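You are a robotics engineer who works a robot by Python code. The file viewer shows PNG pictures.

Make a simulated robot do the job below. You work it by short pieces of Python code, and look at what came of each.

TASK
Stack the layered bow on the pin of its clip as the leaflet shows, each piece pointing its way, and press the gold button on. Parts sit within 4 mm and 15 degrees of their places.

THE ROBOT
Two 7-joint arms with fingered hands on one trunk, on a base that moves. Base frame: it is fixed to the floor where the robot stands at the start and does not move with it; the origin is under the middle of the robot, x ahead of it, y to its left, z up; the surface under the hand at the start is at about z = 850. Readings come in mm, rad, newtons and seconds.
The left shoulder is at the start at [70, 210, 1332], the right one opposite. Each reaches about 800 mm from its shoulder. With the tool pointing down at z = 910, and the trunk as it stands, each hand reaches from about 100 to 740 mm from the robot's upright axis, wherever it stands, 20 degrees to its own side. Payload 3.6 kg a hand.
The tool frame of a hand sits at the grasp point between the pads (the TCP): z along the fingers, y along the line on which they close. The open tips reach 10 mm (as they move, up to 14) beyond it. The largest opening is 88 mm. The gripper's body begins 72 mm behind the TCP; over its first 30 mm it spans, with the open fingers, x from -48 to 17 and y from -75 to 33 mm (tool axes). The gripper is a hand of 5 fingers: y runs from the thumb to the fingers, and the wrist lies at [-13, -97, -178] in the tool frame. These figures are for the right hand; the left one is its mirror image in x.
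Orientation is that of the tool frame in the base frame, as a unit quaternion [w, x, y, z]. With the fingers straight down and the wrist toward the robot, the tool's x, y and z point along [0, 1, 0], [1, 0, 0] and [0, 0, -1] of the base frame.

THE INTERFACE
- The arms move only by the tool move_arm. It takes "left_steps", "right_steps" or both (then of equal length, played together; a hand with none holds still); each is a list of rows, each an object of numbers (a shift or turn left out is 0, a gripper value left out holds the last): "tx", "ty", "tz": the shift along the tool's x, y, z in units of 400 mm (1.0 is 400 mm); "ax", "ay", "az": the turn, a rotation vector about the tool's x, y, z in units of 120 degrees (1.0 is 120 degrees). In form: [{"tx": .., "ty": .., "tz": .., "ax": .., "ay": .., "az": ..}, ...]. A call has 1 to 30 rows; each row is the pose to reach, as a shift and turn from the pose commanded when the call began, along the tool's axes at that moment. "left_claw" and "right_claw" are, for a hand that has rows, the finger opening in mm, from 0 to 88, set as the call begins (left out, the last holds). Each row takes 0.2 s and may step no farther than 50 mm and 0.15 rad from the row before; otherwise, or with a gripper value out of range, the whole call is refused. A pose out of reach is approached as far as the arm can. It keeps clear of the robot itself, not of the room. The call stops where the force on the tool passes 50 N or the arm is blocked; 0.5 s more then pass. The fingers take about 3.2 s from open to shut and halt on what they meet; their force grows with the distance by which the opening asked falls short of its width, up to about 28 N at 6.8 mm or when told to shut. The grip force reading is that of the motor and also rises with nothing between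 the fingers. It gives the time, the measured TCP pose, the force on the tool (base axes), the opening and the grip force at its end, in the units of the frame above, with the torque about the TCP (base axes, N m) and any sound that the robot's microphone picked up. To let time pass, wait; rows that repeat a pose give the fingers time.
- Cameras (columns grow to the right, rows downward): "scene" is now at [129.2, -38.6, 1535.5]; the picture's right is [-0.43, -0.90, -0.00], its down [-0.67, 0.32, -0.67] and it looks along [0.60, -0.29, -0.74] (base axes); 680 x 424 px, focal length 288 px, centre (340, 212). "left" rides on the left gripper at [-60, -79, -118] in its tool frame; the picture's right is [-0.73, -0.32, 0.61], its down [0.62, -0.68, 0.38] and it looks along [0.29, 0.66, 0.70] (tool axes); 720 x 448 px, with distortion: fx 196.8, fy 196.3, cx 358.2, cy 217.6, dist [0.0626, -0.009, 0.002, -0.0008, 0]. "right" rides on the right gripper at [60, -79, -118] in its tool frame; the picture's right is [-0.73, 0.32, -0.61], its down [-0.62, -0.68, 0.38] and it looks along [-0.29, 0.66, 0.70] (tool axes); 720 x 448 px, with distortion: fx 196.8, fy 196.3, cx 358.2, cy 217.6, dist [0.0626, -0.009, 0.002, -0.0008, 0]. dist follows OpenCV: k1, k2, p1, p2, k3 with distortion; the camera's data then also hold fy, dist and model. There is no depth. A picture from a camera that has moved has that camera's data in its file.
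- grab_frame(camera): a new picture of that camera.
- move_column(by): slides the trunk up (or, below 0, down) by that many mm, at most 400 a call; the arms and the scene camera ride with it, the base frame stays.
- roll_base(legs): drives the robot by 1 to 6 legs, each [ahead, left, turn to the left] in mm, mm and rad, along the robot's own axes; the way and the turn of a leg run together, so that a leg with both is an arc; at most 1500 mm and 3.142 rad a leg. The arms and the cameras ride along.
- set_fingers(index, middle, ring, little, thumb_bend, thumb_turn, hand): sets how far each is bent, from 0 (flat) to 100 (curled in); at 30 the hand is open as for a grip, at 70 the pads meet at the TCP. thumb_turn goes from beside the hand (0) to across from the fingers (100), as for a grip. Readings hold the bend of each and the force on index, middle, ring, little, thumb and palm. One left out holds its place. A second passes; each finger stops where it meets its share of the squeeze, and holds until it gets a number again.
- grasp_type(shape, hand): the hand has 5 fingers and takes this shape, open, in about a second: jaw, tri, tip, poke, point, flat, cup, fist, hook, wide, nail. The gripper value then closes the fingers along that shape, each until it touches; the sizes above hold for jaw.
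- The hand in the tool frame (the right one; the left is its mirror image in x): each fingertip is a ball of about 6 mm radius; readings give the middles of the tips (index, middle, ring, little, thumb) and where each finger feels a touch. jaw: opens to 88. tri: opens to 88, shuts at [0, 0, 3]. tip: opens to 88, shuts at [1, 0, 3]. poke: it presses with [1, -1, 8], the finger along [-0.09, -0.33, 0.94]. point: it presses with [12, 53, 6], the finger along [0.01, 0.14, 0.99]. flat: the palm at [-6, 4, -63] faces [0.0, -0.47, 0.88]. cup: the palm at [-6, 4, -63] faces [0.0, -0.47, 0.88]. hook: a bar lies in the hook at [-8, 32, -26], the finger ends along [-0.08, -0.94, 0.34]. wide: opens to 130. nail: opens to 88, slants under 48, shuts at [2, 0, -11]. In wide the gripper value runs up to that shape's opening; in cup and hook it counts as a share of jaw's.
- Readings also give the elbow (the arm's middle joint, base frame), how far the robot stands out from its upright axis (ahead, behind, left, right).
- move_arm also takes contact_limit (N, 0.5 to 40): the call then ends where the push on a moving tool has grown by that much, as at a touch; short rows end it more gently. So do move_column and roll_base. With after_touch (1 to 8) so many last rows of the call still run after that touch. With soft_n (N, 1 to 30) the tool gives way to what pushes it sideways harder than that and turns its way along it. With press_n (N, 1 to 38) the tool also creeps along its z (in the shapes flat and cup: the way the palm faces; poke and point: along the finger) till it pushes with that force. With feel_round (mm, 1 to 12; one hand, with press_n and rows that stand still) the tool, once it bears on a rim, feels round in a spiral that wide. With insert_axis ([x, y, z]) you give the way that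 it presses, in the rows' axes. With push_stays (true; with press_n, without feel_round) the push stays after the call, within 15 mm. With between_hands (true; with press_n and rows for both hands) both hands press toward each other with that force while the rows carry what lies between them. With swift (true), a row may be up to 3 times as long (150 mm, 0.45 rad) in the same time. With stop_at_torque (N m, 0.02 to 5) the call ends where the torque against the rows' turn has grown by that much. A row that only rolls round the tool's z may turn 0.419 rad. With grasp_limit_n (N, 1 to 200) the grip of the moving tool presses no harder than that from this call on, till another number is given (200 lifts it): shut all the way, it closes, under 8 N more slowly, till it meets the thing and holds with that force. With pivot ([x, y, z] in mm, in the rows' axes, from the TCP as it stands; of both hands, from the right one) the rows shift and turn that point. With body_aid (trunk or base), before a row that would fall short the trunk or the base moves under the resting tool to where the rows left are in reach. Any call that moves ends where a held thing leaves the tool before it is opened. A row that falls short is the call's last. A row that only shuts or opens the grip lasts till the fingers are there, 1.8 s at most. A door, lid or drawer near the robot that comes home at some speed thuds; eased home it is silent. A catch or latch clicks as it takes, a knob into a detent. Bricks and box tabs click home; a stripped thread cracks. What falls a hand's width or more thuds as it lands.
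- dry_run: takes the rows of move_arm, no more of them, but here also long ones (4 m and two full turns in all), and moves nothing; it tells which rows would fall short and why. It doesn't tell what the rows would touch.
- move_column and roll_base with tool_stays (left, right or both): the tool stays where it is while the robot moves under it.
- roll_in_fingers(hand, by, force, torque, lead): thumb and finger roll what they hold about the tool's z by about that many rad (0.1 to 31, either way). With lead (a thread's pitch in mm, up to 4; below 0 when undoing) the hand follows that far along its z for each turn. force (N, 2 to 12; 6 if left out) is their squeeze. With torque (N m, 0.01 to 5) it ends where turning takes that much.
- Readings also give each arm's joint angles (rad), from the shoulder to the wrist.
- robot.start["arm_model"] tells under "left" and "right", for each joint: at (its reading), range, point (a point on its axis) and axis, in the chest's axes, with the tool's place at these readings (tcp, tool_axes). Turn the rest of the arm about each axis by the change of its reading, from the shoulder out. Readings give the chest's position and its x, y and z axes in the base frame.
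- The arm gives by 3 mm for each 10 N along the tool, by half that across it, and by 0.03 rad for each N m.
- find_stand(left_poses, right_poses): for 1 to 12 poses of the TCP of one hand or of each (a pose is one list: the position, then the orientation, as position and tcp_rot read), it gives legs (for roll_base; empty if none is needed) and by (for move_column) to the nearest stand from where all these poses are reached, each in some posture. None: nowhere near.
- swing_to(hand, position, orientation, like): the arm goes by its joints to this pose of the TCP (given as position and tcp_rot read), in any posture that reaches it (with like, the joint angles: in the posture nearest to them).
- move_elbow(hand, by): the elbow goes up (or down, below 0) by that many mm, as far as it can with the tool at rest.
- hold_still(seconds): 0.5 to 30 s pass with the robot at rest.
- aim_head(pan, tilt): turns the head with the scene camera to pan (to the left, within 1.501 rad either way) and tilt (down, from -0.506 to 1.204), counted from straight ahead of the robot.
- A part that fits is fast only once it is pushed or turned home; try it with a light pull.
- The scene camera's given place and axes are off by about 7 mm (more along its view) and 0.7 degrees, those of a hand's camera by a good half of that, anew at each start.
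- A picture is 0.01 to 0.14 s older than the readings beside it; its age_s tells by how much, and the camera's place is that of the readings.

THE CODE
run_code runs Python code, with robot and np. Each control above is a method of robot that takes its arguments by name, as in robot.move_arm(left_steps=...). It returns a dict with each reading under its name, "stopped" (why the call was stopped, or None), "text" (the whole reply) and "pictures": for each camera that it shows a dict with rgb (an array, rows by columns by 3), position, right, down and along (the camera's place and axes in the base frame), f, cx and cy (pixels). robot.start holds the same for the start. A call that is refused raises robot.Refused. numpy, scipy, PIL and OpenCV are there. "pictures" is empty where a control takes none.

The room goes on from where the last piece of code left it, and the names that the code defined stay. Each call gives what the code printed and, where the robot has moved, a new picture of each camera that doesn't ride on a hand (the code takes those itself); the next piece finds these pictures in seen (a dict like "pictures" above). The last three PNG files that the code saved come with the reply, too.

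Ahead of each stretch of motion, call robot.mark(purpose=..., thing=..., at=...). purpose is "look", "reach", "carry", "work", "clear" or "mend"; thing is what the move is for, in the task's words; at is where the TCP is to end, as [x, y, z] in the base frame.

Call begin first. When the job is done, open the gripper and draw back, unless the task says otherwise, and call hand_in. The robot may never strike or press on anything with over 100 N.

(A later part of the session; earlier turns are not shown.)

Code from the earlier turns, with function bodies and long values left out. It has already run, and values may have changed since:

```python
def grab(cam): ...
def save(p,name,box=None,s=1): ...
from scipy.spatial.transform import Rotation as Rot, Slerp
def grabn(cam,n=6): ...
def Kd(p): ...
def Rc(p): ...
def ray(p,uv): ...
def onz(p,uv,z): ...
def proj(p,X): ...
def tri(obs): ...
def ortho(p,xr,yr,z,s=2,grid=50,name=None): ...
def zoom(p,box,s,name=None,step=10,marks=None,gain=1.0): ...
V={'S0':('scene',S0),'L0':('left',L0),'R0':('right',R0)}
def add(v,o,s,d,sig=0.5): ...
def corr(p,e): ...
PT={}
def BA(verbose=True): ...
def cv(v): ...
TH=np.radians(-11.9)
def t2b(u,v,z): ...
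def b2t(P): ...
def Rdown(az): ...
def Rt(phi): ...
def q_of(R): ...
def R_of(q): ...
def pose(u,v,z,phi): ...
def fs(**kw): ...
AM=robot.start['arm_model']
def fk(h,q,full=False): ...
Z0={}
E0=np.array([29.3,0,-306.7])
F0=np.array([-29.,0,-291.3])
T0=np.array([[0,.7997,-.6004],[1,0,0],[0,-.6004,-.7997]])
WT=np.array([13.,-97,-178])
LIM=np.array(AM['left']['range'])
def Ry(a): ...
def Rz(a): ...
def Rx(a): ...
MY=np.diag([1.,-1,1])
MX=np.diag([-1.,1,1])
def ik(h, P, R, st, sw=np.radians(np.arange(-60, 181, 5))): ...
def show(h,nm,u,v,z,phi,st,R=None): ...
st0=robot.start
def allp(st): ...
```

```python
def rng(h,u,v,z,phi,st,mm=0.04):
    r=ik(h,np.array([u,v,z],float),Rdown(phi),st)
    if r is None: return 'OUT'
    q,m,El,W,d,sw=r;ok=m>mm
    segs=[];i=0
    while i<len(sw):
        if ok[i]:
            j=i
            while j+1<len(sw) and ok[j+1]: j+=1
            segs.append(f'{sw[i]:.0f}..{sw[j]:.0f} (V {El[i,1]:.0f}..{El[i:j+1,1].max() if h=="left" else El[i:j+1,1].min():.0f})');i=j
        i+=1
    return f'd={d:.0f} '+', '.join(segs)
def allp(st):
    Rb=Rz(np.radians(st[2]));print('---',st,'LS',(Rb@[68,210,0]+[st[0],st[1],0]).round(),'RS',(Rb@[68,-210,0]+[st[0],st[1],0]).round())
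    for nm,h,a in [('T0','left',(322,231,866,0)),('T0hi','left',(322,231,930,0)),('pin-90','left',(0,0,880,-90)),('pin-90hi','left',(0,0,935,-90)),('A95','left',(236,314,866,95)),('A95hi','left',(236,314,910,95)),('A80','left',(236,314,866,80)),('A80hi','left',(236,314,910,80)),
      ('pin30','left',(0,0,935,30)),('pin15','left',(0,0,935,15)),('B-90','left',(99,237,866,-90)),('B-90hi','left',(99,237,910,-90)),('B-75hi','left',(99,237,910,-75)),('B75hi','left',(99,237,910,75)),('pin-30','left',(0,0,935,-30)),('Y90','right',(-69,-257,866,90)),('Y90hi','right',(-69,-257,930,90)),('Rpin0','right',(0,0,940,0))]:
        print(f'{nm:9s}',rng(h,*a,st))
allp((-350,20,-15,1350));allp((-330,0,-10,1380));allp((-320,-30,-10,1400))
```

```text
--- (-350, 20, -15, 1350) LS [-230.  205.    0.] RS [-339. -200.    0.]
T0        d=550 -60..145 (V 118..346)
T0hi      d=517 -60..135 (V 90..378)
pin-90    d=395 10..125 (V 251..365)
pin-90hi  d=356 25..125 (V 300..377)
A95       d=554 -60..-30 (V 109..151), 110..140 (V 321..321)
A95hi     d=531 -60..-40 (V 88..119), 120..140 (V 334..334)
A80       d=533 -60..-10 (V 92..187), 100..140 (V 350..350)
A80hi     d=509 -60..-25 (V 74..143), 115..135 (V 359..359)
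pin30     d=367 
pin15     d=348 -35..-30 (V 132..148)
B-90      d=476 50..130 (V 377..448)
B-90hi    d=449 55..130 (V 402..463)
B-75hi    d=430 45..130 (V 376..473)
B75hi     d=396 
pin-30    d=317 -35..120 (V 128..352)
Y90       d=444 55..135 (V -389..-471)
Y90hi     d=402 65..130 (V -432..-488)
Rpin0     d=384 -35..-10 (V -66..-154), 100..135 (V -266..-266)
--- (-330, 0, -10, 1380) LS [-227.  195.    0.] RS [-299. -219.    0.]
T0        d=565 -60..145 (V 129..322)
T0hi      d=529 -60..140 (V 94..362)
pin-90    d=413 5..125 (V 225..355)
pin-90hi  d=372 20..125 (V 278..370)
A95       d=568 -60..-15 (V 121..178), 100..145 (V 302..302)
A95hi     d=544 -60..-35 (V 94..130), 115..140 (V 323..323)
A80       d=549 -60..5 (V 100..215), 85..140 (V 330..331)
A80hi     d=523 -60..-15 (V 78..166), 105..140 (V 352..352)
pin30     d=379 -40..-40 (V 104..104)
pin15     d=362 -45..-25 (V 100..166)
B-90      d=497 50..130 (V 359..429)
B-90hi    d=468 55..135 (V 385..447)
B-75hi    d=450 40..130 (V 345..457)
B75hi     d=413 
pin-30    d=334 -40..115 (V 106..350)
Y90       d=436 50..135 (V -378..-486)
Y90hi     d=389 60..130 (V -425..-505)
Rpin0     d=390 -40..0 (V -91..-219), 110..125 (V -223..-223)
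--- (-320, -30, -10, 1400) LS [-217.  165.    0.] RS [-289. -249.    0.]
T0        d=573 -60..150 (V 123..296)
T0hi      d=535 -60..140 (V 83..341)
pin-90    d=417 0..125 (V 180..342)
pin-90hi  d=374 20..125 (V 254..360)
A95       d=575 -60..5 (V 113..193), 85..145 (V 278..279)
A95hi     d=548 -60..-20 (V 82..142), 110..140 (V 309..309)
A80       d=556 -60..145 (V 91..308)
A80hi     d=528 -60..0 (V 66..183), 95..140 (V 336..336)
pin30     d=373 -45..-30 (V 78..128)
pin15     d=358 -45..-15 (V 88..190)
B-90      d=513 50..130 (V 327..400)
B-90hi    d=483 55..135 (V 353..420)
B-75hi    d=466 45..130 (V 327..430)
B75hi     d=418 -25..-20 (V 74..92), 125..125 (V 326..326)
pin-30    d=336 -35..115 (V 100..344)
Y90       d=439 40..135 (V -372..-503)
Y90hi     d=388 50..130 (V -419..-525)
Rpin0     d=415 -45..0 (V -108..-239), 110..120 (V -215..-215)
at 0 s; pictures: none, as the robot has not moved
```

```python
ST=dict(robot.start)
def rows_from(P0,R0_,poses):
    out=[]
    for P,R in poses:
        t=R0_.T@(np.asarray(P)-P0)/400;a=Rot.from_matrix(R0_.T@R).as_rotvec()/np.radians(120)
        out.append(dict(tx=float(t[0]),ty=float(t[1]),tz=float(t[2]),ax=float(a[0]),ay=float(a[1]),az=float(a[2])))
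    return out
def cur(h): return np.array(ST[h+'_position'],float),R_of(ST[h+'_tcp_rot'])
def emu(h,seq):
    ps=[]
    for st,(u,v,z,phi) in seq:
        Rb=Rz(np.radians(st[2]));p=Rb.T@(np.array([u,v,z])-[st[0],st[1],st[3]])+[2.5,0,1333];ps.append((p,Rb.T@Rdown(phi)))
    r=robot.dry_run(**{h+'_steps':rows_from(*cur(h),ps)});return r['text'].split('\n'+h+' fingertips')[0]
def stLS(u,v,hd,z): o=Rz(np.radians(hd))@[68,210,0];return (round(u-o[0]),round(v-o[1]),hd,z)
for F in [stLS(-217,165,11.9,1395),stLS(-217,200,11.9,1395),stLS(-200,140,11.9,1395),stLS(-240,165,11.9,1333),stLS(-230,140,11.9,1360)]:
    print(F)
    for nm,a in [('T0',(322,231,866,0)),('pin-90',(0,0,880,-90)),('pin-90hi',(0,0,935,-90)),('A80',(236,314,866,80)),('A80hi',(236,314,910,80)),('A70hi',(236,314,910,70))]: print('  ',nm,rng('left',*a,F))
    print(emu('left',[(F,a) for a in [(322,231,920,0),(322,231,863,0),(322,231,940,0),(150,170,960,-40),(0,0,935,-90),(0,0,878,-90),(0,0,950,-90),(120,200,950,0),(236,314,910,80),(236,314,863,80),(236,314,920,80),(150,220,950,30)]]))
```

```text
(-240, -55, 11.9, 1395)
   T0 d=570 -55..140 (V 123..300)
   pin-90 d=414 5..120 (V 197..344)
   pin-90hi d=370 20..120 (V 254..361)
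   A80 d=553 -40..35 (V 111..253), 60..135 (V 290..311)
   A80hi d=526 -35..-5 (V 102..170), 95..135 (V 338..338)
   A70hi d=514 -30..15 (V 108..223), 85..135 (V 349..352)
every row is in reach
(-240, -20, 11.9, 1395)
   T0 d=566 -45..140 (V 147..323)
   pin-90 d=421 -5..115 (V 199..354)
   pin-90hi d=378 15..120 (V 269..370)
   A80 d=550 -35..15 (V 138..238), 80..135 (V 329..331)
   A80hi d=523 -30..-10 (V 133..181), 105..135 (V 354..354)
   A70hi d=511 -30..0 (V 130..208), 95..135 (V 372..372)
every row is in reach
(-223, -80, 11.9, 1395)
   T0 d=561 -55..140 (V 98..299)
   pin-90 d=401 10..120 (V 192..340)
   pin-90hi d=356 25..120 (V 251..357)
   A80 d=543 -40..140 (V 88..309)
   A80hi d=516 -35..0 (V 80..164), 95..135 (V 334..334)
   A70hi d=504 -35..20 (V 76..219), 80..135 (V 338..346)
every row is in reach
(-263, -55, 11.9, 1333)
   T0 d=553 -45..140 (V 116..322)
   pin-90 d=380 25..125 (V 263..358)
   pin-90hi d=342 35..125 (V 299..370)
   A80 d=535 -35..-10 (V 108..161), 100..135 (V 329..329)
   A80hi d=512 -30..-25 (V 108..119), 110..135 (V 343..343)
   A70hi d=499 -30..-15 (V 104..143), 100..135 (V 362..362)
every row is in reach
(-253, -80, 11.9, 1360)
   T0 d=564 -55..140 (V 103..296)
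   pin-90 d=390 20..125 (V 223..344)
   pin-90hi d=349 35..125 (V 279..359)
   A80 d=545 -40..15 (V 91..201), 80..140 (V 302..307)
   A80hi d=520 -35..-10 (V 85..142), 100..135 (V 329..329)
   A70hi d=508 -35..5 (V 81..181), 90..135 (V 342..343)
every row is in reach
at 0 s; pictures: scene
```

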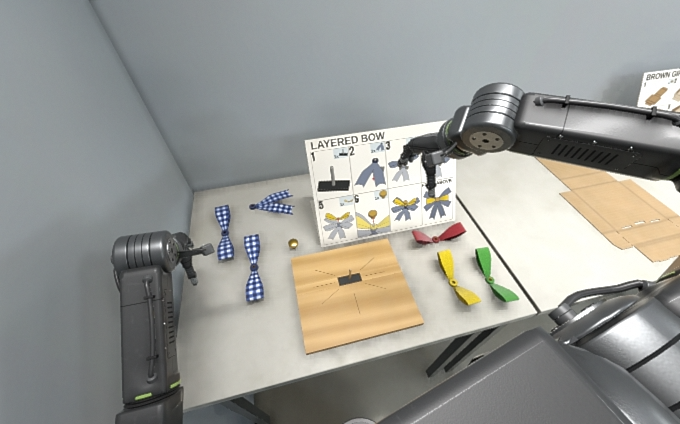

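```python
F=(-255,-70,11.9,1373)
for a in [(20,-190,1010,100),(30,-170,1000,100),(20,-190,980,100),(30,-190,980,90)]: print(a,rng('right',*a,F),emu('right',[(F,a)]))
for B in [(-420,-80,-3,1373),(-400,-90,-5,1373),(-430,-100,0,1373),(-420,-110,11.9,1373),(-440,-70,-10,1373)]:
    print(B)
    for nm,h,a in [('pin15','left',(0,0,935,15)),('pin30','left',(0,0,935,30)),('B-90','left',(99,237,863,-90)),('B-90hi','left',(99,237,910,-90)),('pin-30','left',(0,0,935,-30)),('btn','left',(146,128,870,0)),('Y90','right',(-69,-257,866,90)),('Y90hi','right',(-69,-257,930,90)),('Rpin0','right',(0,0,940,0)),('Rpin15','right',(0,0,940,15))]: print('  ',nm,rng(h,*a,B))
    print(emu('left',[(F,a) for a in [(322,231,920,0),(0,0,935,-90),(120,200,950,0),(236,314,910,80),(200,280,940,50)]]+[(B,a) for a in [(0,0,935,15),(0,0,885,15),(0,0,945,15),(99,237,910,-90),(99,237,863,-90),(99,237,920,-90),(0,0,935,-30),(0,0,890,-30),(0,0,945,-30),(146,128,900,0)]]))
    print(emu('right',[(F,(20,-190,990,100))]+[(B,a) for a in [(-69,-257,930,90),(-69,-257,863,90),(-69,-257,940,90),(0,0,945,0),(0,0,900,0)]]))
```

```text
(20, -190, 1010, 100) d=269 55..115 (V -481..-541) every row is in reach
(30, -170, 1000, 100) d=283 55..115 (V -479..-527) every row is in reach
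(20, -190, 980, 100) d=291 55..120 (V -475..-535) every row is in reach
(30, -190, 980, 90) d=287 50..120 (V -459..-538) every row is in reach
(-420, -80, -3, 1373)
   pin15 d=383 -30..0 (V 19..130), 110..125 (V 215..215)
   pin30 d=396 -30..-20 (V 15..51), 120..130 (V 163..163)
   B-90 d=599 45..125 (V 245..256)
   B-90hi d=574 65..130 (V 298..316)
   pin-30 d=376 -25..125 (V 31..321)
   btn d=508 -35..135 (V 39..294)
   Y90 d=454 35..130 (V -413..-520)
   Y90hi d=410 50..130 (V -473..-542)
   Rpin0 d=463 -20..0 (V -174..-224), 85..135 (V -285..-285)
   Rpin15 d=453 -20..135 (V -182..-323)
every row is in reach
right hand would fall short: row 5 (row 5: the arm would meet the robot's body; short by 18.0 mm and 0.105 rad; another posture of the arm reaches the last pose; with body_aid the robot looks for a place from which the rows are in reach)
(-400, -90, -5, 1373)
   pin15 d=361 -30..0 (V 18..133), 120..125 (V 182..182)
   pin30 d=375 -30..-20 (V 15..52), 125..125 (V 140..140)
   B-90 d=583 55..130 (V 268..293)
   B-90hi d=558 65..130 (V 306..329)
   pin-30 d=356 -25..125 (V 21..324)
   btn d=488 -35..135 (V 20..303)
   Y90 d=444 35..130 (V -425..-532)
   Y90hi d=399 45..130 (V -471..-554)
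   Rpin0 d=464 -20..0 (V -185..-232), 90..125 (V -278..-278)
   Rpin15 d=452 -20..135 (V -194..-325)
every row is in reach
right hand would fall short: row 5, 6 (row 5: the arm would meet the robot's body; short by 30.0 mm and 0.175 rad; the last pose is in reach with the trunk moved by 50.0 mm; with body_aid the robot looks for a place from which the rows are in reach)
(-430, -100, 0, 1373)
   pin15 d=391 -25..5 (V 16..127), 100..125 (V 238..238)
   pin30 d=404 -25..-15 (V 12..48), 120..130 (V 167..167)
   B-90 OUT
   B-90hi d=597 70..125 (V 253..258)
   pin-30 d=389 -25..125 (V 13..310)
   btn d=525 -40..140 (V 27..272)
   Y90 d=451 35..130 (V -429..-530)
   Y90hi d=407 45..130 (V -474..-553)
   Rpin0 d=473 -15..0 (V -196..-230), 85..135 (V -285..-285)
   Rpin15 d=462 -20..135 (V -192..-323)
left hand would fall short: row 10, 11 (row 10: joint 6 at its end (1 is at the shoulder); short by 39.0 mm and 0.0 rad; another posture of the arm reaches the last pose; with body_aid the robot looks for a place from which the rows are in reach)
right hand would fall short: row 5 (row 5: the arm would meet the robot's body; short by 14.0 mm and 0.087 rad; another posture of the arm reaches the last pose; with body_aid the robot looks for a place from which the rows are in reach)
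(-420, -110, 11.9, 1373)
   pin15 d=415 -25..10 (V 7..131), 85..130 (V 250..250)
   pin30 d=428 -25..-10 (V 3..54), 110..130 (V 192..192)
   B-90 OUT
   B-90hi OUT
   pin-30 d=415 -25..130 (V 12..299)
   btn d=553 -35..135 (V 54..243)
   Y90 d=419 35..130 (V -422..-543)
   Y90hi d=371 45..130 (V -469..-563)
   Rpin0 d=440 -25..-10 (V -186..-223), 105..135 (V -243..-243)
   Rpin15 d=428 -25..15 (V -194..-291), 75..130 (V -318..-318)
left hand would fall short: row 9, 10, 11 (row 9: the arm is stretched; short by 20.0 mm and 0.122 rad; another posture of the arm reaches the last pose; with body_aid the robot looks for a place from which the rows are in reach)
every row is in reach
(-440, -70, -10, 1373)
   pin15 d=379 -25..0 (V 39..132), 115..125 (V 201..201)
   pin30 d=393 -25..-20 (V 34..52), 125..125 (V 147..147)
   B-90 d=596 50..125 (V 254..269)
   B-90hi d=571 65..130 (V 301..320)
   pin-30 d=373 -25..125 (V 30..322)
   btn d=504 -45..140 (V 15..296)
   Y90 d=487 35..130 (V -404..-497)
   Y90hi d=447 50..130 (V -460..-522)
   Rpin0 d=489 -10..30 (V -182..-263), 55..125 (V -287..-290)
   Rpin15 d=480 -15..135 (V -179..-312)
every row is in reach
right hand would fall short: row 5, 6 (row 5: the arm would meet the robot's body; short by 37.0 mm and 0.209 rad; the last pose is in reach with the trunk moved by 50.0 mm; with body_aid the robot looks for a place from which the rows are in reach)
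at 0 s; pictures: scene
```

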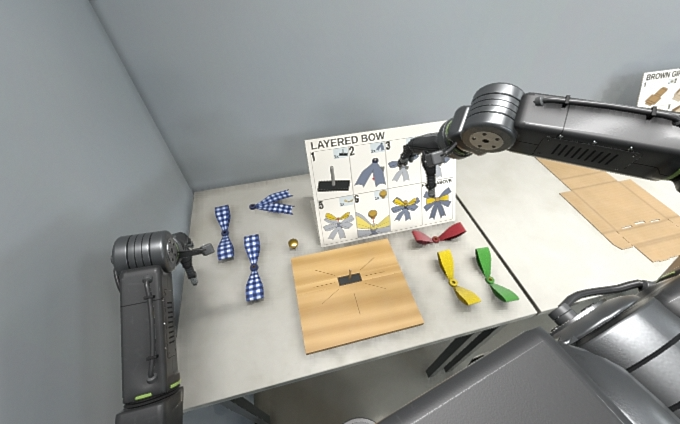

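```python
from scipy.interpolate import PchipInterpolator
CMD={h:cur(h) for h in ('left','right')}
def upd(r):
    ST.update({k:v for k,v in r.items() if k!='pictures'});return r
def phi_of(R): return np.degrees(np.arctan2(R[1,1],R[0,1])-TH)
def rep(h,r=None):
    P,R=cur(h)
    print(h,'stop:',ST.get('stopped'),'| t',ST['clock'],'P',P,'tab',b2t(P),'phi %.1f'%phi_of(R),'z-axis',(R[:,2]*1000).round(),'F',ST[h+'_wrist_force'],'w',ST[h+'_gripper_width'],'gf',ST[h+'_grip_force'],'ff',ST[h+'_finger forces'])
    print('   elbow',b2t(ST[h+'_elbow']).round(),'q',ST[h+'_joint angles'],'chest',ST['chest position'],'\n   tips',ST[h+'_fingertips'])
    if r is not None:
        for l in r['text'].split('\n'):
            if l.split(':')[0] not in robot.start: print('   >>',l)
def path(h,wps,vmax=40,wmax=.125,nmin=2):
    # wps: list of (P_base,R); smooth rows from the commanded pose
    P0,R0_=CMD[h];Ps=[P0]+[np.asarray(w[0],float) for w in wps];Rs=[R0_]+[w[1] for w in wps]
    seg=[max(np.linalg.norm(Ps[i+1]-Ps[i])/vmax,Rot.from_matrix(Rs[i].T@Rs[i+1]).magnitude()/wmax,1e-3) for i in range(len(wps))]
    seg=[s*(w[2] if len(w)>2 else 1) for s,w in zip(seg,wps)]
    s=np.r_[0,np.cumsum(seg)];fP=PchipInterpolator(s,np.array(Ps));fR=Slerp(s,Rot.from_matrix(np.array(Rs)))
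    n=max(nmin,int(np.ceil(s[-1]+2)));v=np.minimum(1,np.minimum(np.arange(1,n+1),np.arange(n,0,-1))/3.);t=np.clip(np.cumsum(v)/v.sum()*s[-1],0,s[-1])
    return [(fP(x),fR(x).as_matrix()) for x in t]
def go(h,wps,claw=None,vmax=40,wmax=.125,nmin=2,hold=0,dry=False,**kw):
    ps=path(h,wps,vmax,wmax,nmin);ps=ps+[ps[-1]]*hold;rows=rows_from(*CMD[h],ps)
    d=robot.dry_run(**{h+'_steps':rows})['text']
    if dry or not d.startswith('every row'):
        print('DRY',len(rows),d);return None
    if claw is not None: kw[h+'_claw']=claw
    r=upd(robot.move_arm(**{h+'_steps':rows},**kw))
    CMD[h]=ps[-1] if not r['stopped'] and 'press_n' not in kw else (cur(h)[0],ps[-1][1])
    rep(h,r);return r
F=(-255,-70,11.9,1383)
Rb=Rz(np.radians(F[2]));p=Rb.T@(np.array([60,-195,990.])-[F[0],F[1],F[3]])+[2.5,0,1333];R=Rb.T@Rdown(95)
print(p)
robot.mark(purpose='look',thing='leaflet',at=[float(t) for t in p])
r=go('right',[(p,R)])
S1=grabn('scene',10);save(S1,'a.png',(295,115,465,255),8)
```

```text
[ 284.95 -187.27  940.  ]
right stop: None | t 4.3 P [ 282.9 -187.8  940.3] tab [-154.55  -13.46  940.3 ] phi 95.0 z-axis [   -0.    -2. -1000.] F [-0.6, 0.9, -0.2] w 87.7 gf 0.0 ff [0.1, 0.0, 0.1, 0.1, 0.1, 0.1]
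   elbow [-279. -348. 1204.] q [-0.009, 1.196, -0.674, 2.253, 1.274, -0.824, -0.766] chest [2.5, -2.7, 1332.7] 
   tips [[5.1, 49.1, 2.0], [-9.2, 50.3, 2.8], [-22.6, 50.3, 0.1], [-36.1, 47.8, -15.2], [0.2, -49.5, 0.4]]
   >> right joints allow a turn about the tool's z of: [2.094, -3.316]
at 4 s; pictures: scene, a.png
```

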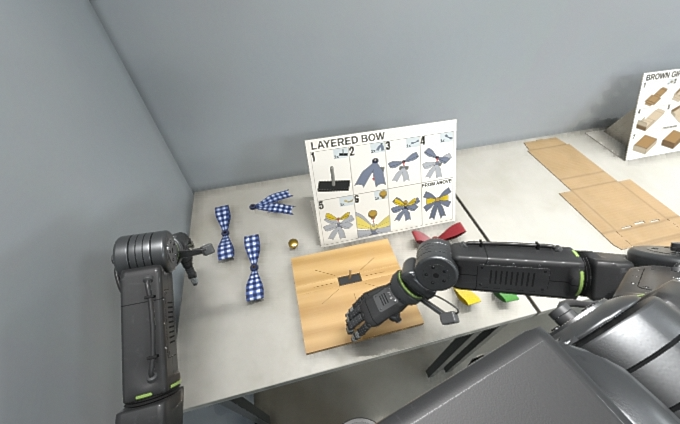

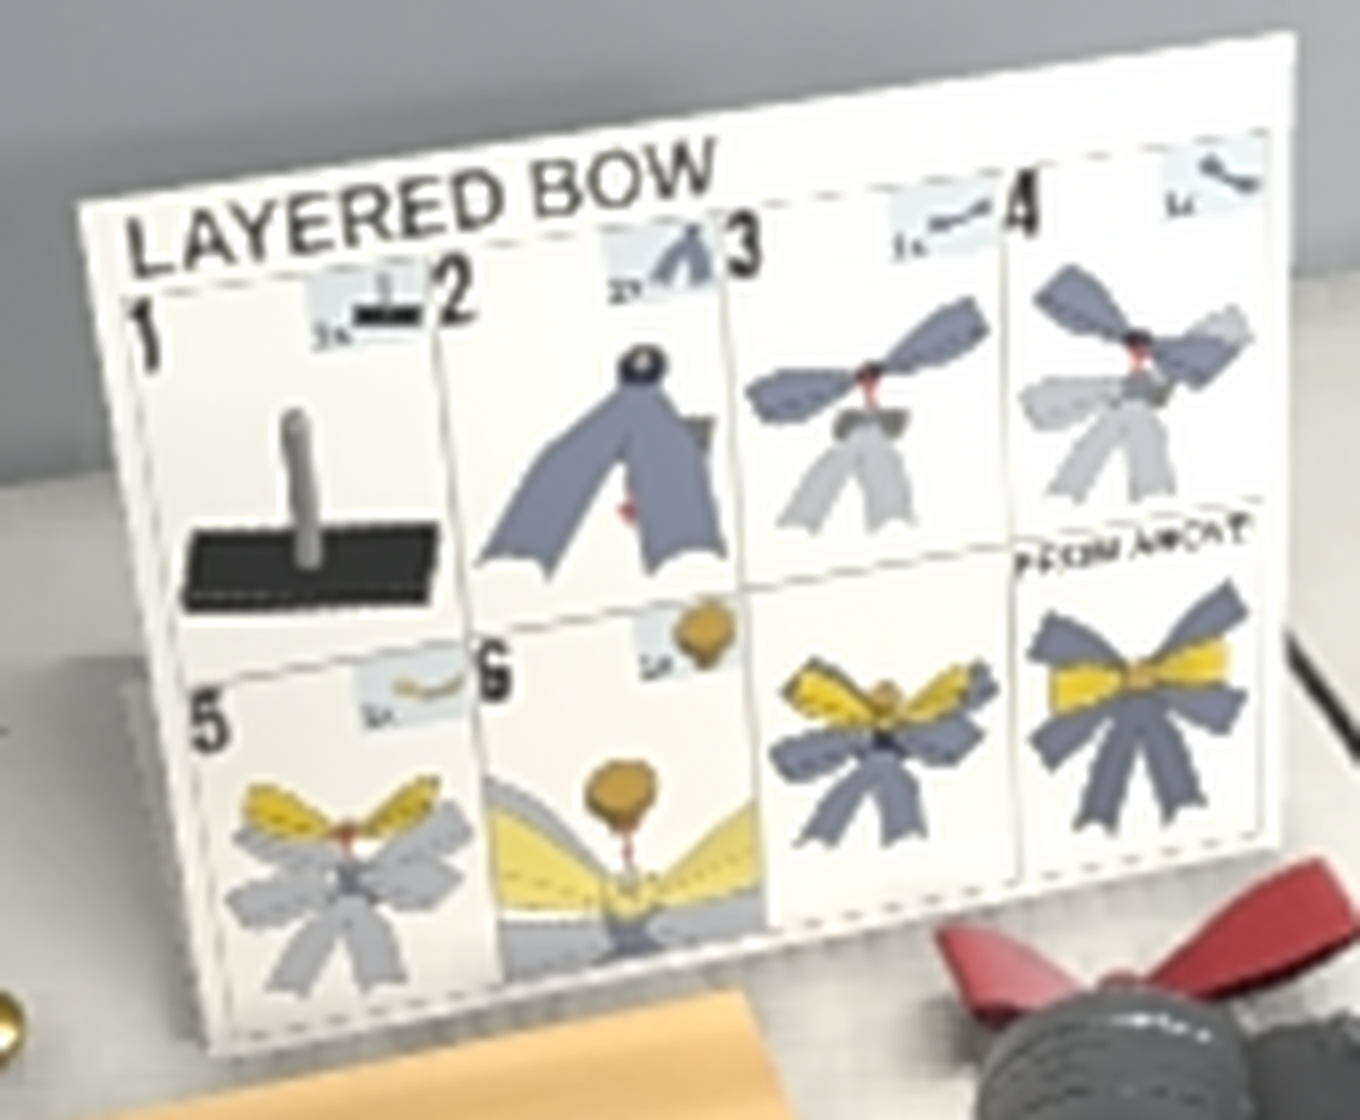

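```python
R1=grabn('right');V['R1']=('right',R1)
save(R1,'a.png',None,2)
c=cv('R1');uv=proj(c,PT['pin']);print(uv)
zoom(R1,(uv[0]-110,uv[1]-90,uv[0]+110,uv[1]+90),6,'b.png',20,marks=[proj(c,PT[n]) for n in PT],gain=1.3);
```

```text
[450.07 348.09]
at 4 s; pictures: a.png, b.png
```

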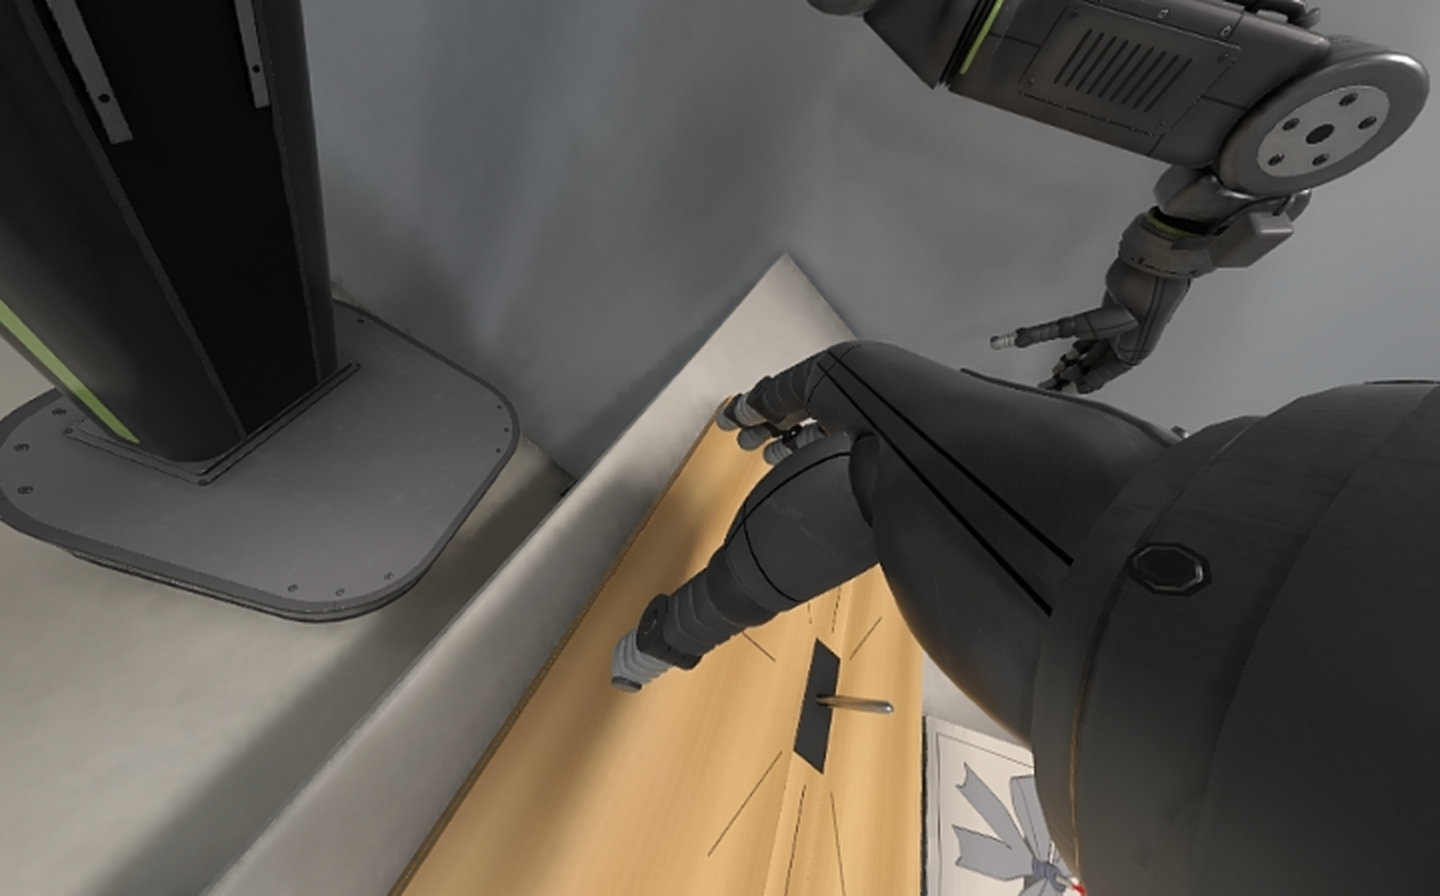

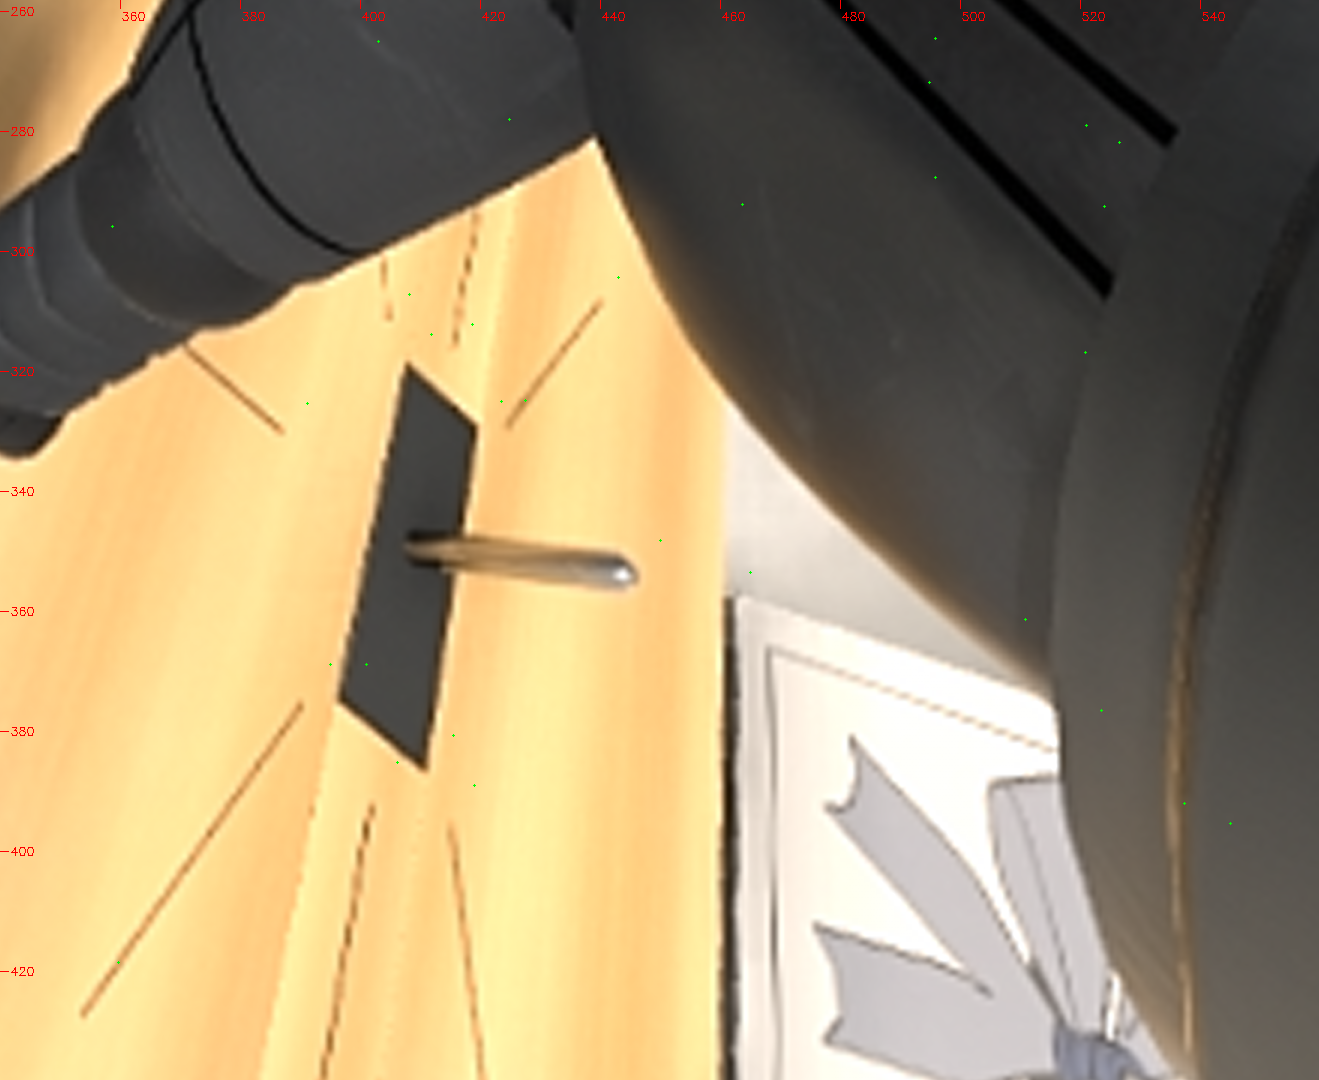

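```python
add('R1',(uv[0]-110,uv[1]-90),6,dict(cNL=(405,361),cFL=(479,427),cNR=(337,701),cFR=(427,773),i270=(283,433),i330=(303,703),o330=(81,1017),i0=(373,803),i30=(450,820),i150=(507,430),o150=(603,299),i180=(454,348),pin=(632,575),lBL=(735,596)))
BA(['pin','hT','hA','hB','hY','lBL','cNL','cFR','o330','o150','corner','lTL'])
```

```text
cost 17.21894952668747 {'scene': array([ -4.69,   3.91,  -6.51, -10.56,   0.69,   0.33]), 'left': array([ 0.35, -1.72,  0.52, -0.51, -0.99, -0.74]), 'right': array([ 2.89,  0.85,  6.43,  2.02, -0.59, -3.18])} {'board': np.float64(863.9853845753206), 'clip': np.float64(863.4329770078285), 'hub': np.float64(859.1398061469203)}
cFR [ 446.03 -241.43  863.44] sd [1.4 1.1 2.9] [('S0', (-0.1, -0.3)), ('R0', (0.1, 0.1)), ('R1', (-0.1, -0.1))]
cNL [ 434.43 -177.16  863.41] sd [1.4 1.3 2.9] [('S0', (-0.0, 0.1)), ('R0', (0.0, 0.2)), ('R1', (0.4, -0.1))]
corner [971.45 115.42 844.83] sd [5.8 3.1 3.9] [('S0', (-0.0, 0.2)), ('R0', (-0.1, 0.3)), ('L0', (-0.4, -0.2))]
hA [737.78  51.9  859.13] sd [3.1 2.2 3. ] [('S0', (0.3, 0.1)), ('R0', (0.1, -0.3)), ('L0', (0.0, 0.0))]
hB [586.68   4.46 859.11] sd [2.1 1.9 3. ] [('S0', (0.2, -0.2)), ('R0', (-0.2, -0.1)), ('L0', (0.0, -0.2))]
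hT [806.29 -47.65 859.18] sd [3.5 2.  3. ] [('S0', (-0.1, -0.1)), ('R0', (0.4, 0.1)), ('L0', (0.1, 0.5))]
hY [ 318.2  -449.2   859.14] sd [1.  1.2 3. ] [('S0', (0.4, -0.1)), ('R0', (-0.1, -0.1))]
lBL [ 567.76 -184.79  854.16] sd [2.2 1.4 3.2] [('S0', (0.4, 0.6)), ('R0', (0.1, -0.5)), ('R1', (-0.0, 0.1))]
lTL [ 713.11 -214.87 1115.46] sd [3.8 1.6 2.9] [('S0', (0.0, -0.0)), ('R0', (-0.0, 0.0))]
o150 [ 503.31 -138.68  863.99] sd [1.7 1.5 2.8] [('S0', (0.0, 0.0)), ('R0', (0.0, -0.0)), ('R1', (-0.1, -0.0))]
o330 [ 376.47 -280.16  863.99] sd [1.  0.9 2.8] [('S0', (-0.3, -0.0)), ('R0', (0.1, 0.2)), ('R1', (0.0, -0.0))]
pin [ 439.84 -209.42  910.4 ] sd [1.3 1.2 2.7] [('S0', (-0.0, 0.2)), ('R0', (0.1, 0.1)), ('R1', (0.1, -0.1))]
at 4 s; pictures: none, as the robot has not moved
```

```python
c=cv('S0')
for uv_ in [(425.5,371),(428.5,377),(444,369)]:
    P=onz(c,uv_,0);print(P,b2t(P),'rel. to new stand',P[:2]-[176,-222])
print(b2t(onz(c,(269,421),0)))
ortho(cv('R1'),(-400,500),(-450,450),230,1,100,'a.png');
print(fs(left_poses=[pose(430,100,900,0)]))
```

```text
[ 250.95 -545.61    0.  ] [-112.03 -370.17    0.  ] rel. to new stand [  74.95 -323.61]
[ 224.06 -542.9     0.  ] [-138.9  -373.06    0.  ] rel. to new stand [  48.06 -320.9 ]
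[ 219.49 -630.93    0.  ] [-125.22 -460.14    0.  ] rel. to new stand [  43.49 -408.93]
[-130.18  372.39    0.  ]
([[225.0, -225.0, 0.0], [0.0, 0.0, -0.262]], -100.0, array([-201.33,  -60.11]), -3)
at 4 s; pictures: scene, a.png
```

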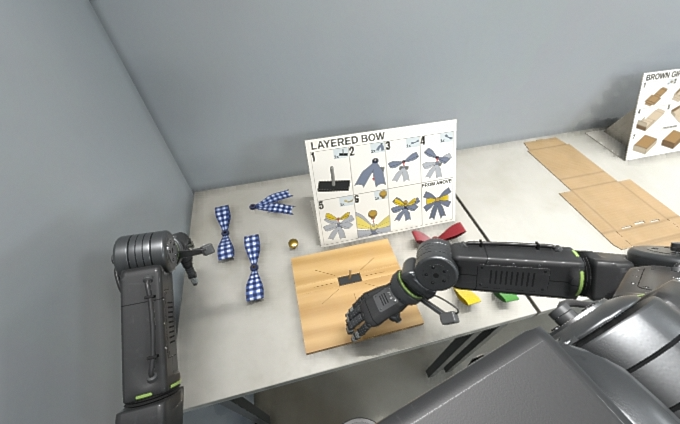

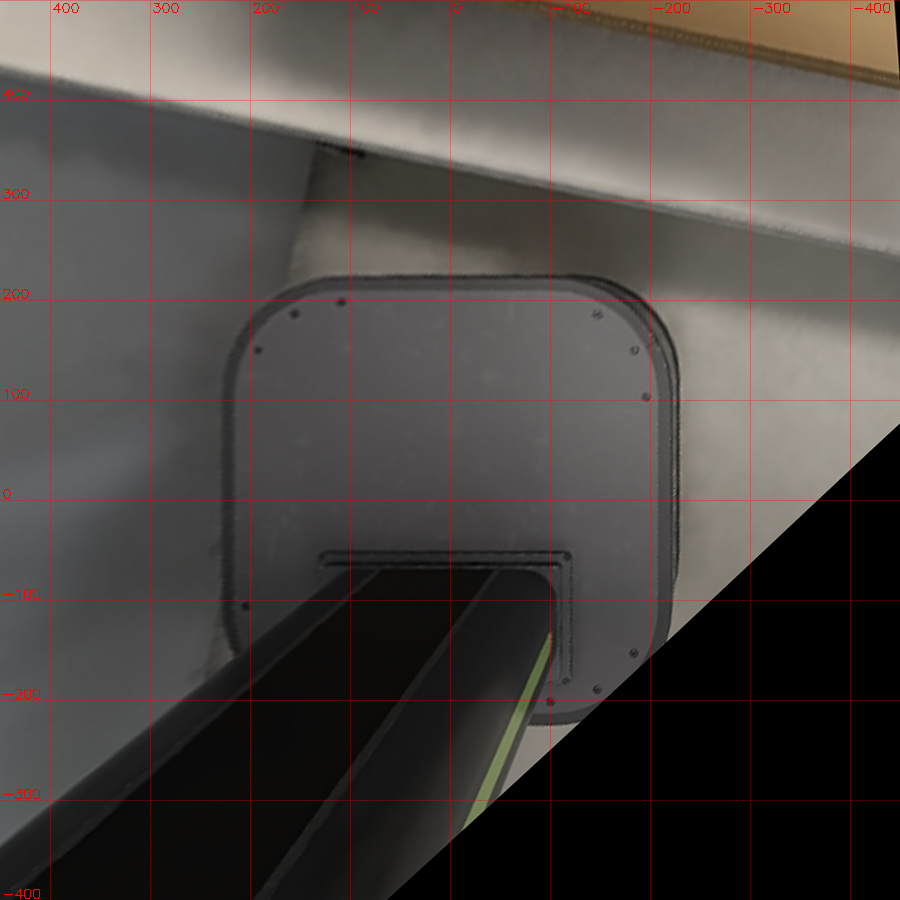

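```python
PIN=np.array([440.0,-209.4])
robot.mark(purpose='reach',thing='tails piece of the bow',at=[746.,-92.,1034.])
r=upd(robot.move_column(by=50));print(r['stopped'],r['chest position'])
r=upd(robot.roll_base(legs=[[175,-215,0]]));print(r['robot x, y, heading'],r['trunk travel left (down, up)'])
rep('left',r);rep('right')
r=upd(robot.grasp_type(shape='tip',hand='left'));rep('left',r);print(r['left_bend'])
CMD={h:cur(h) for h in ('left','right')}
L2=grabn('left');R2=grabn('right');S2=grabn('scene');V['L2']=('left',L2);V['R2']=('right',R2)
zoom(L2,(0,0,720,448),2,'a.png',0,marks=[proj(cv('L2'),PT[n]) for n in PT]);
zoom(R2,(0,0,720,448),2,'b.png',0,marks=[proj(cv('R2'),PT[n]) for n in PT]);
```

```text
None [2.7, -2.2, 1379.7]
[173.7, -211.8, 0.006] [-918.0, 22.0]
left stop: None | t 7.6 P [ 742.8  -83.4 1033.1] tab [ 270.31  185.73 1033.1 ] phi 12.2 z-axis [    0.     0. -1000.] F [0.2, 0.4, -1.1] w 87.4 gf 0.0 ff [0.0, 0.1, 0.0, 0.1, 0.0, 0.1]
   elbow [-102.  176. 1104.] q [0.363, -0.033, -0.201, 1.679, -0.089, -1.408, 0.199] chest [175.0, -210.4, 1382.9] 
   tips [[-4.6, 48.9, 1.7], [8.5, 49.9, 3.1], [23.7, 49.7, -0.1], [35.9, 47.4, -16.0], [0.5, -50.0, 0.8]]
right stop: None | t 7.6 P [ 456.4 -393.6  991. ] tab [  54.03 -176.86  991.  ] phi 95.4 z-axis [    2.    -4. -1000.] F [0.3, -0.7, -1.0] w 87.7 gf 0.0 ff [0.1, 0.1, 0.1, 0.1, 0.1, 0.0]
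   elbow [ -66. -514. 1251.] q [-0.01, 1.197, -0.67, 2.26, 1.271, -0.826, -0.759] chest [175.0, -210.4, 1382.9] 
   tips [[5.1, 49.1, 2.0], [-9.2, 50.3, 2.8], [-22.6, 50.3, 0.1], [-36.1, 47.8, -15.2], [0.2, -49.5, 0.4]]
left stop: None | t 8.5 P [ 745.1  -87.1 1031.8] tab [ 273.32  182.58 1031.8 ] phi 12.1 z-axis [   -3.    -0. -1000.] F [-0.8, -0.3, 0.1] w 87.3 gf 0.1 ff [0.0, 0.0, 0.0, 0.0, 0.0, 0.1]
   elbow [-100.  178. 1108.] q [0.365, -0.035, -0.202, 1.674, -0.091, -1.407, 0.199] chest [177.7, -213.5, 1381.7] 
   tips [[-1.8, 48.6, 2.3], [7.7, -3.0, -34.9], [21.1, -6.7, -42.1], [30.4, -8.0, -46.6], [0.5, -50.0, 0.8]]
[30.0, 90.0, 92.0, 93.0, 33.0, 97.0]
at 8 s; pictures: scene, a.png, b.png
```

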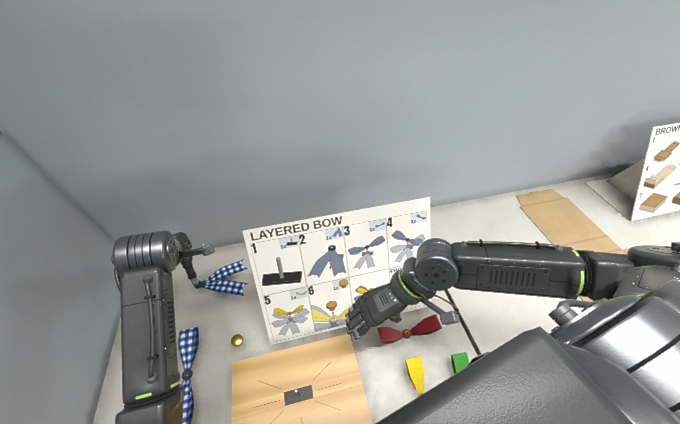

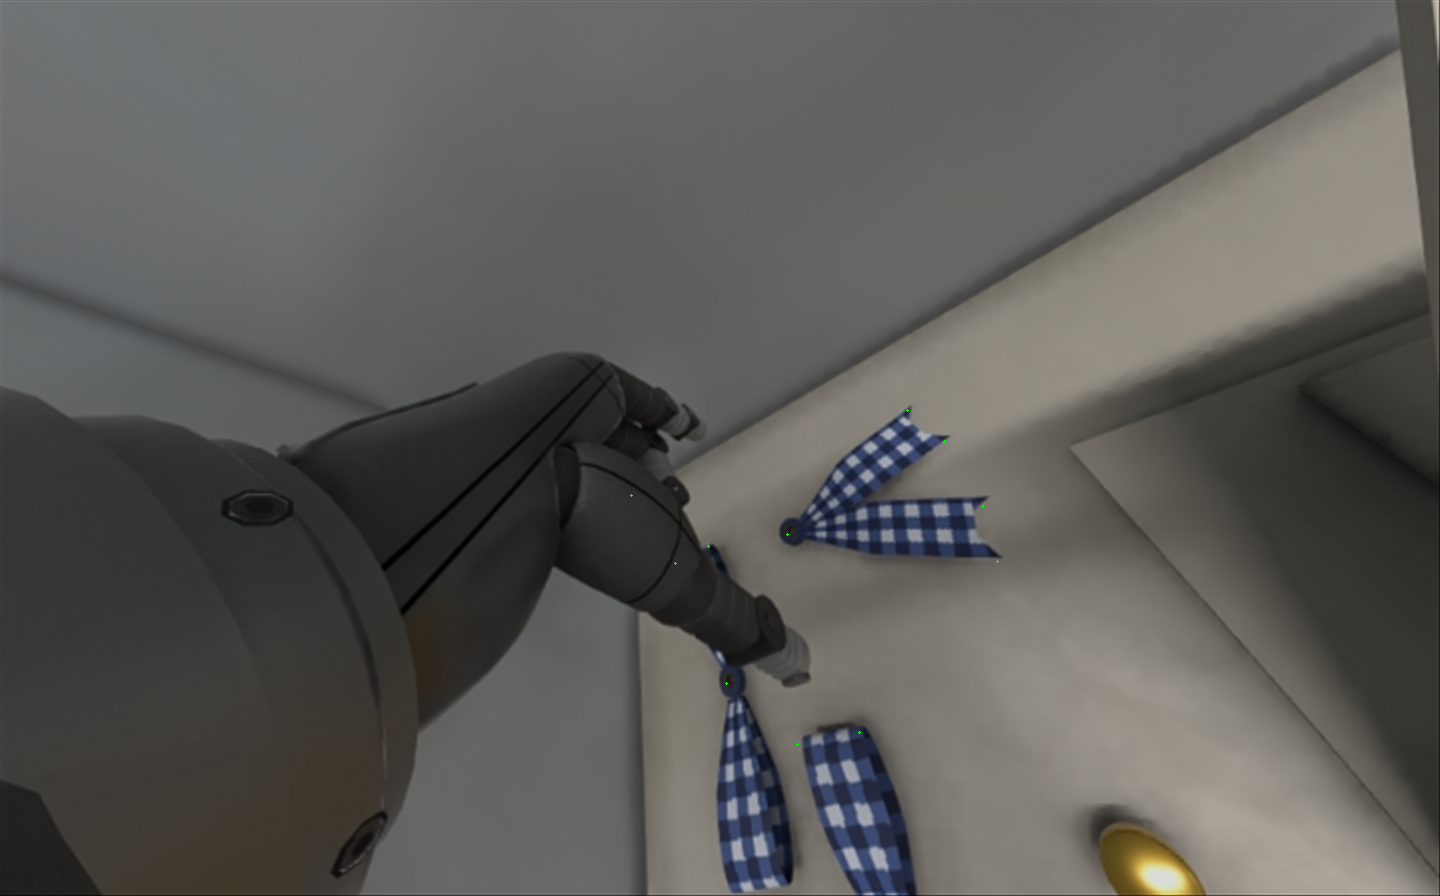

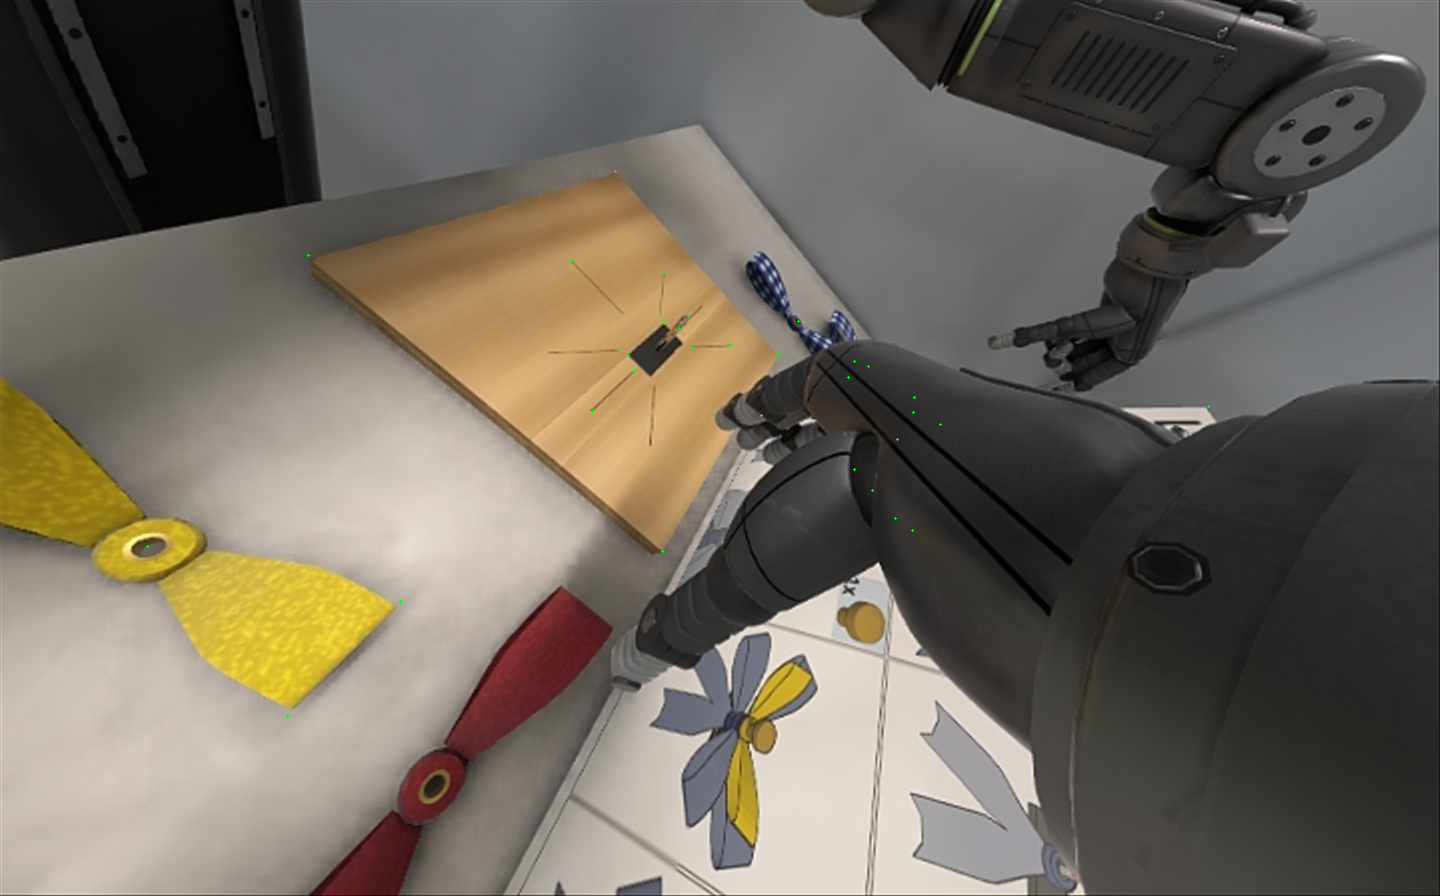

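```python
zoom(L2,(340,190,520,390),6,'a.png',20,gain=1.4);
zoom(R2,(145,70,415,290),5,'b.png',20,gain=1.2);
zoom(R2,(30,240,230,370),6,'c.png',20,gain=1.1);
```

```text
at 8 s; pictures: a.png, b.png, c.png
```

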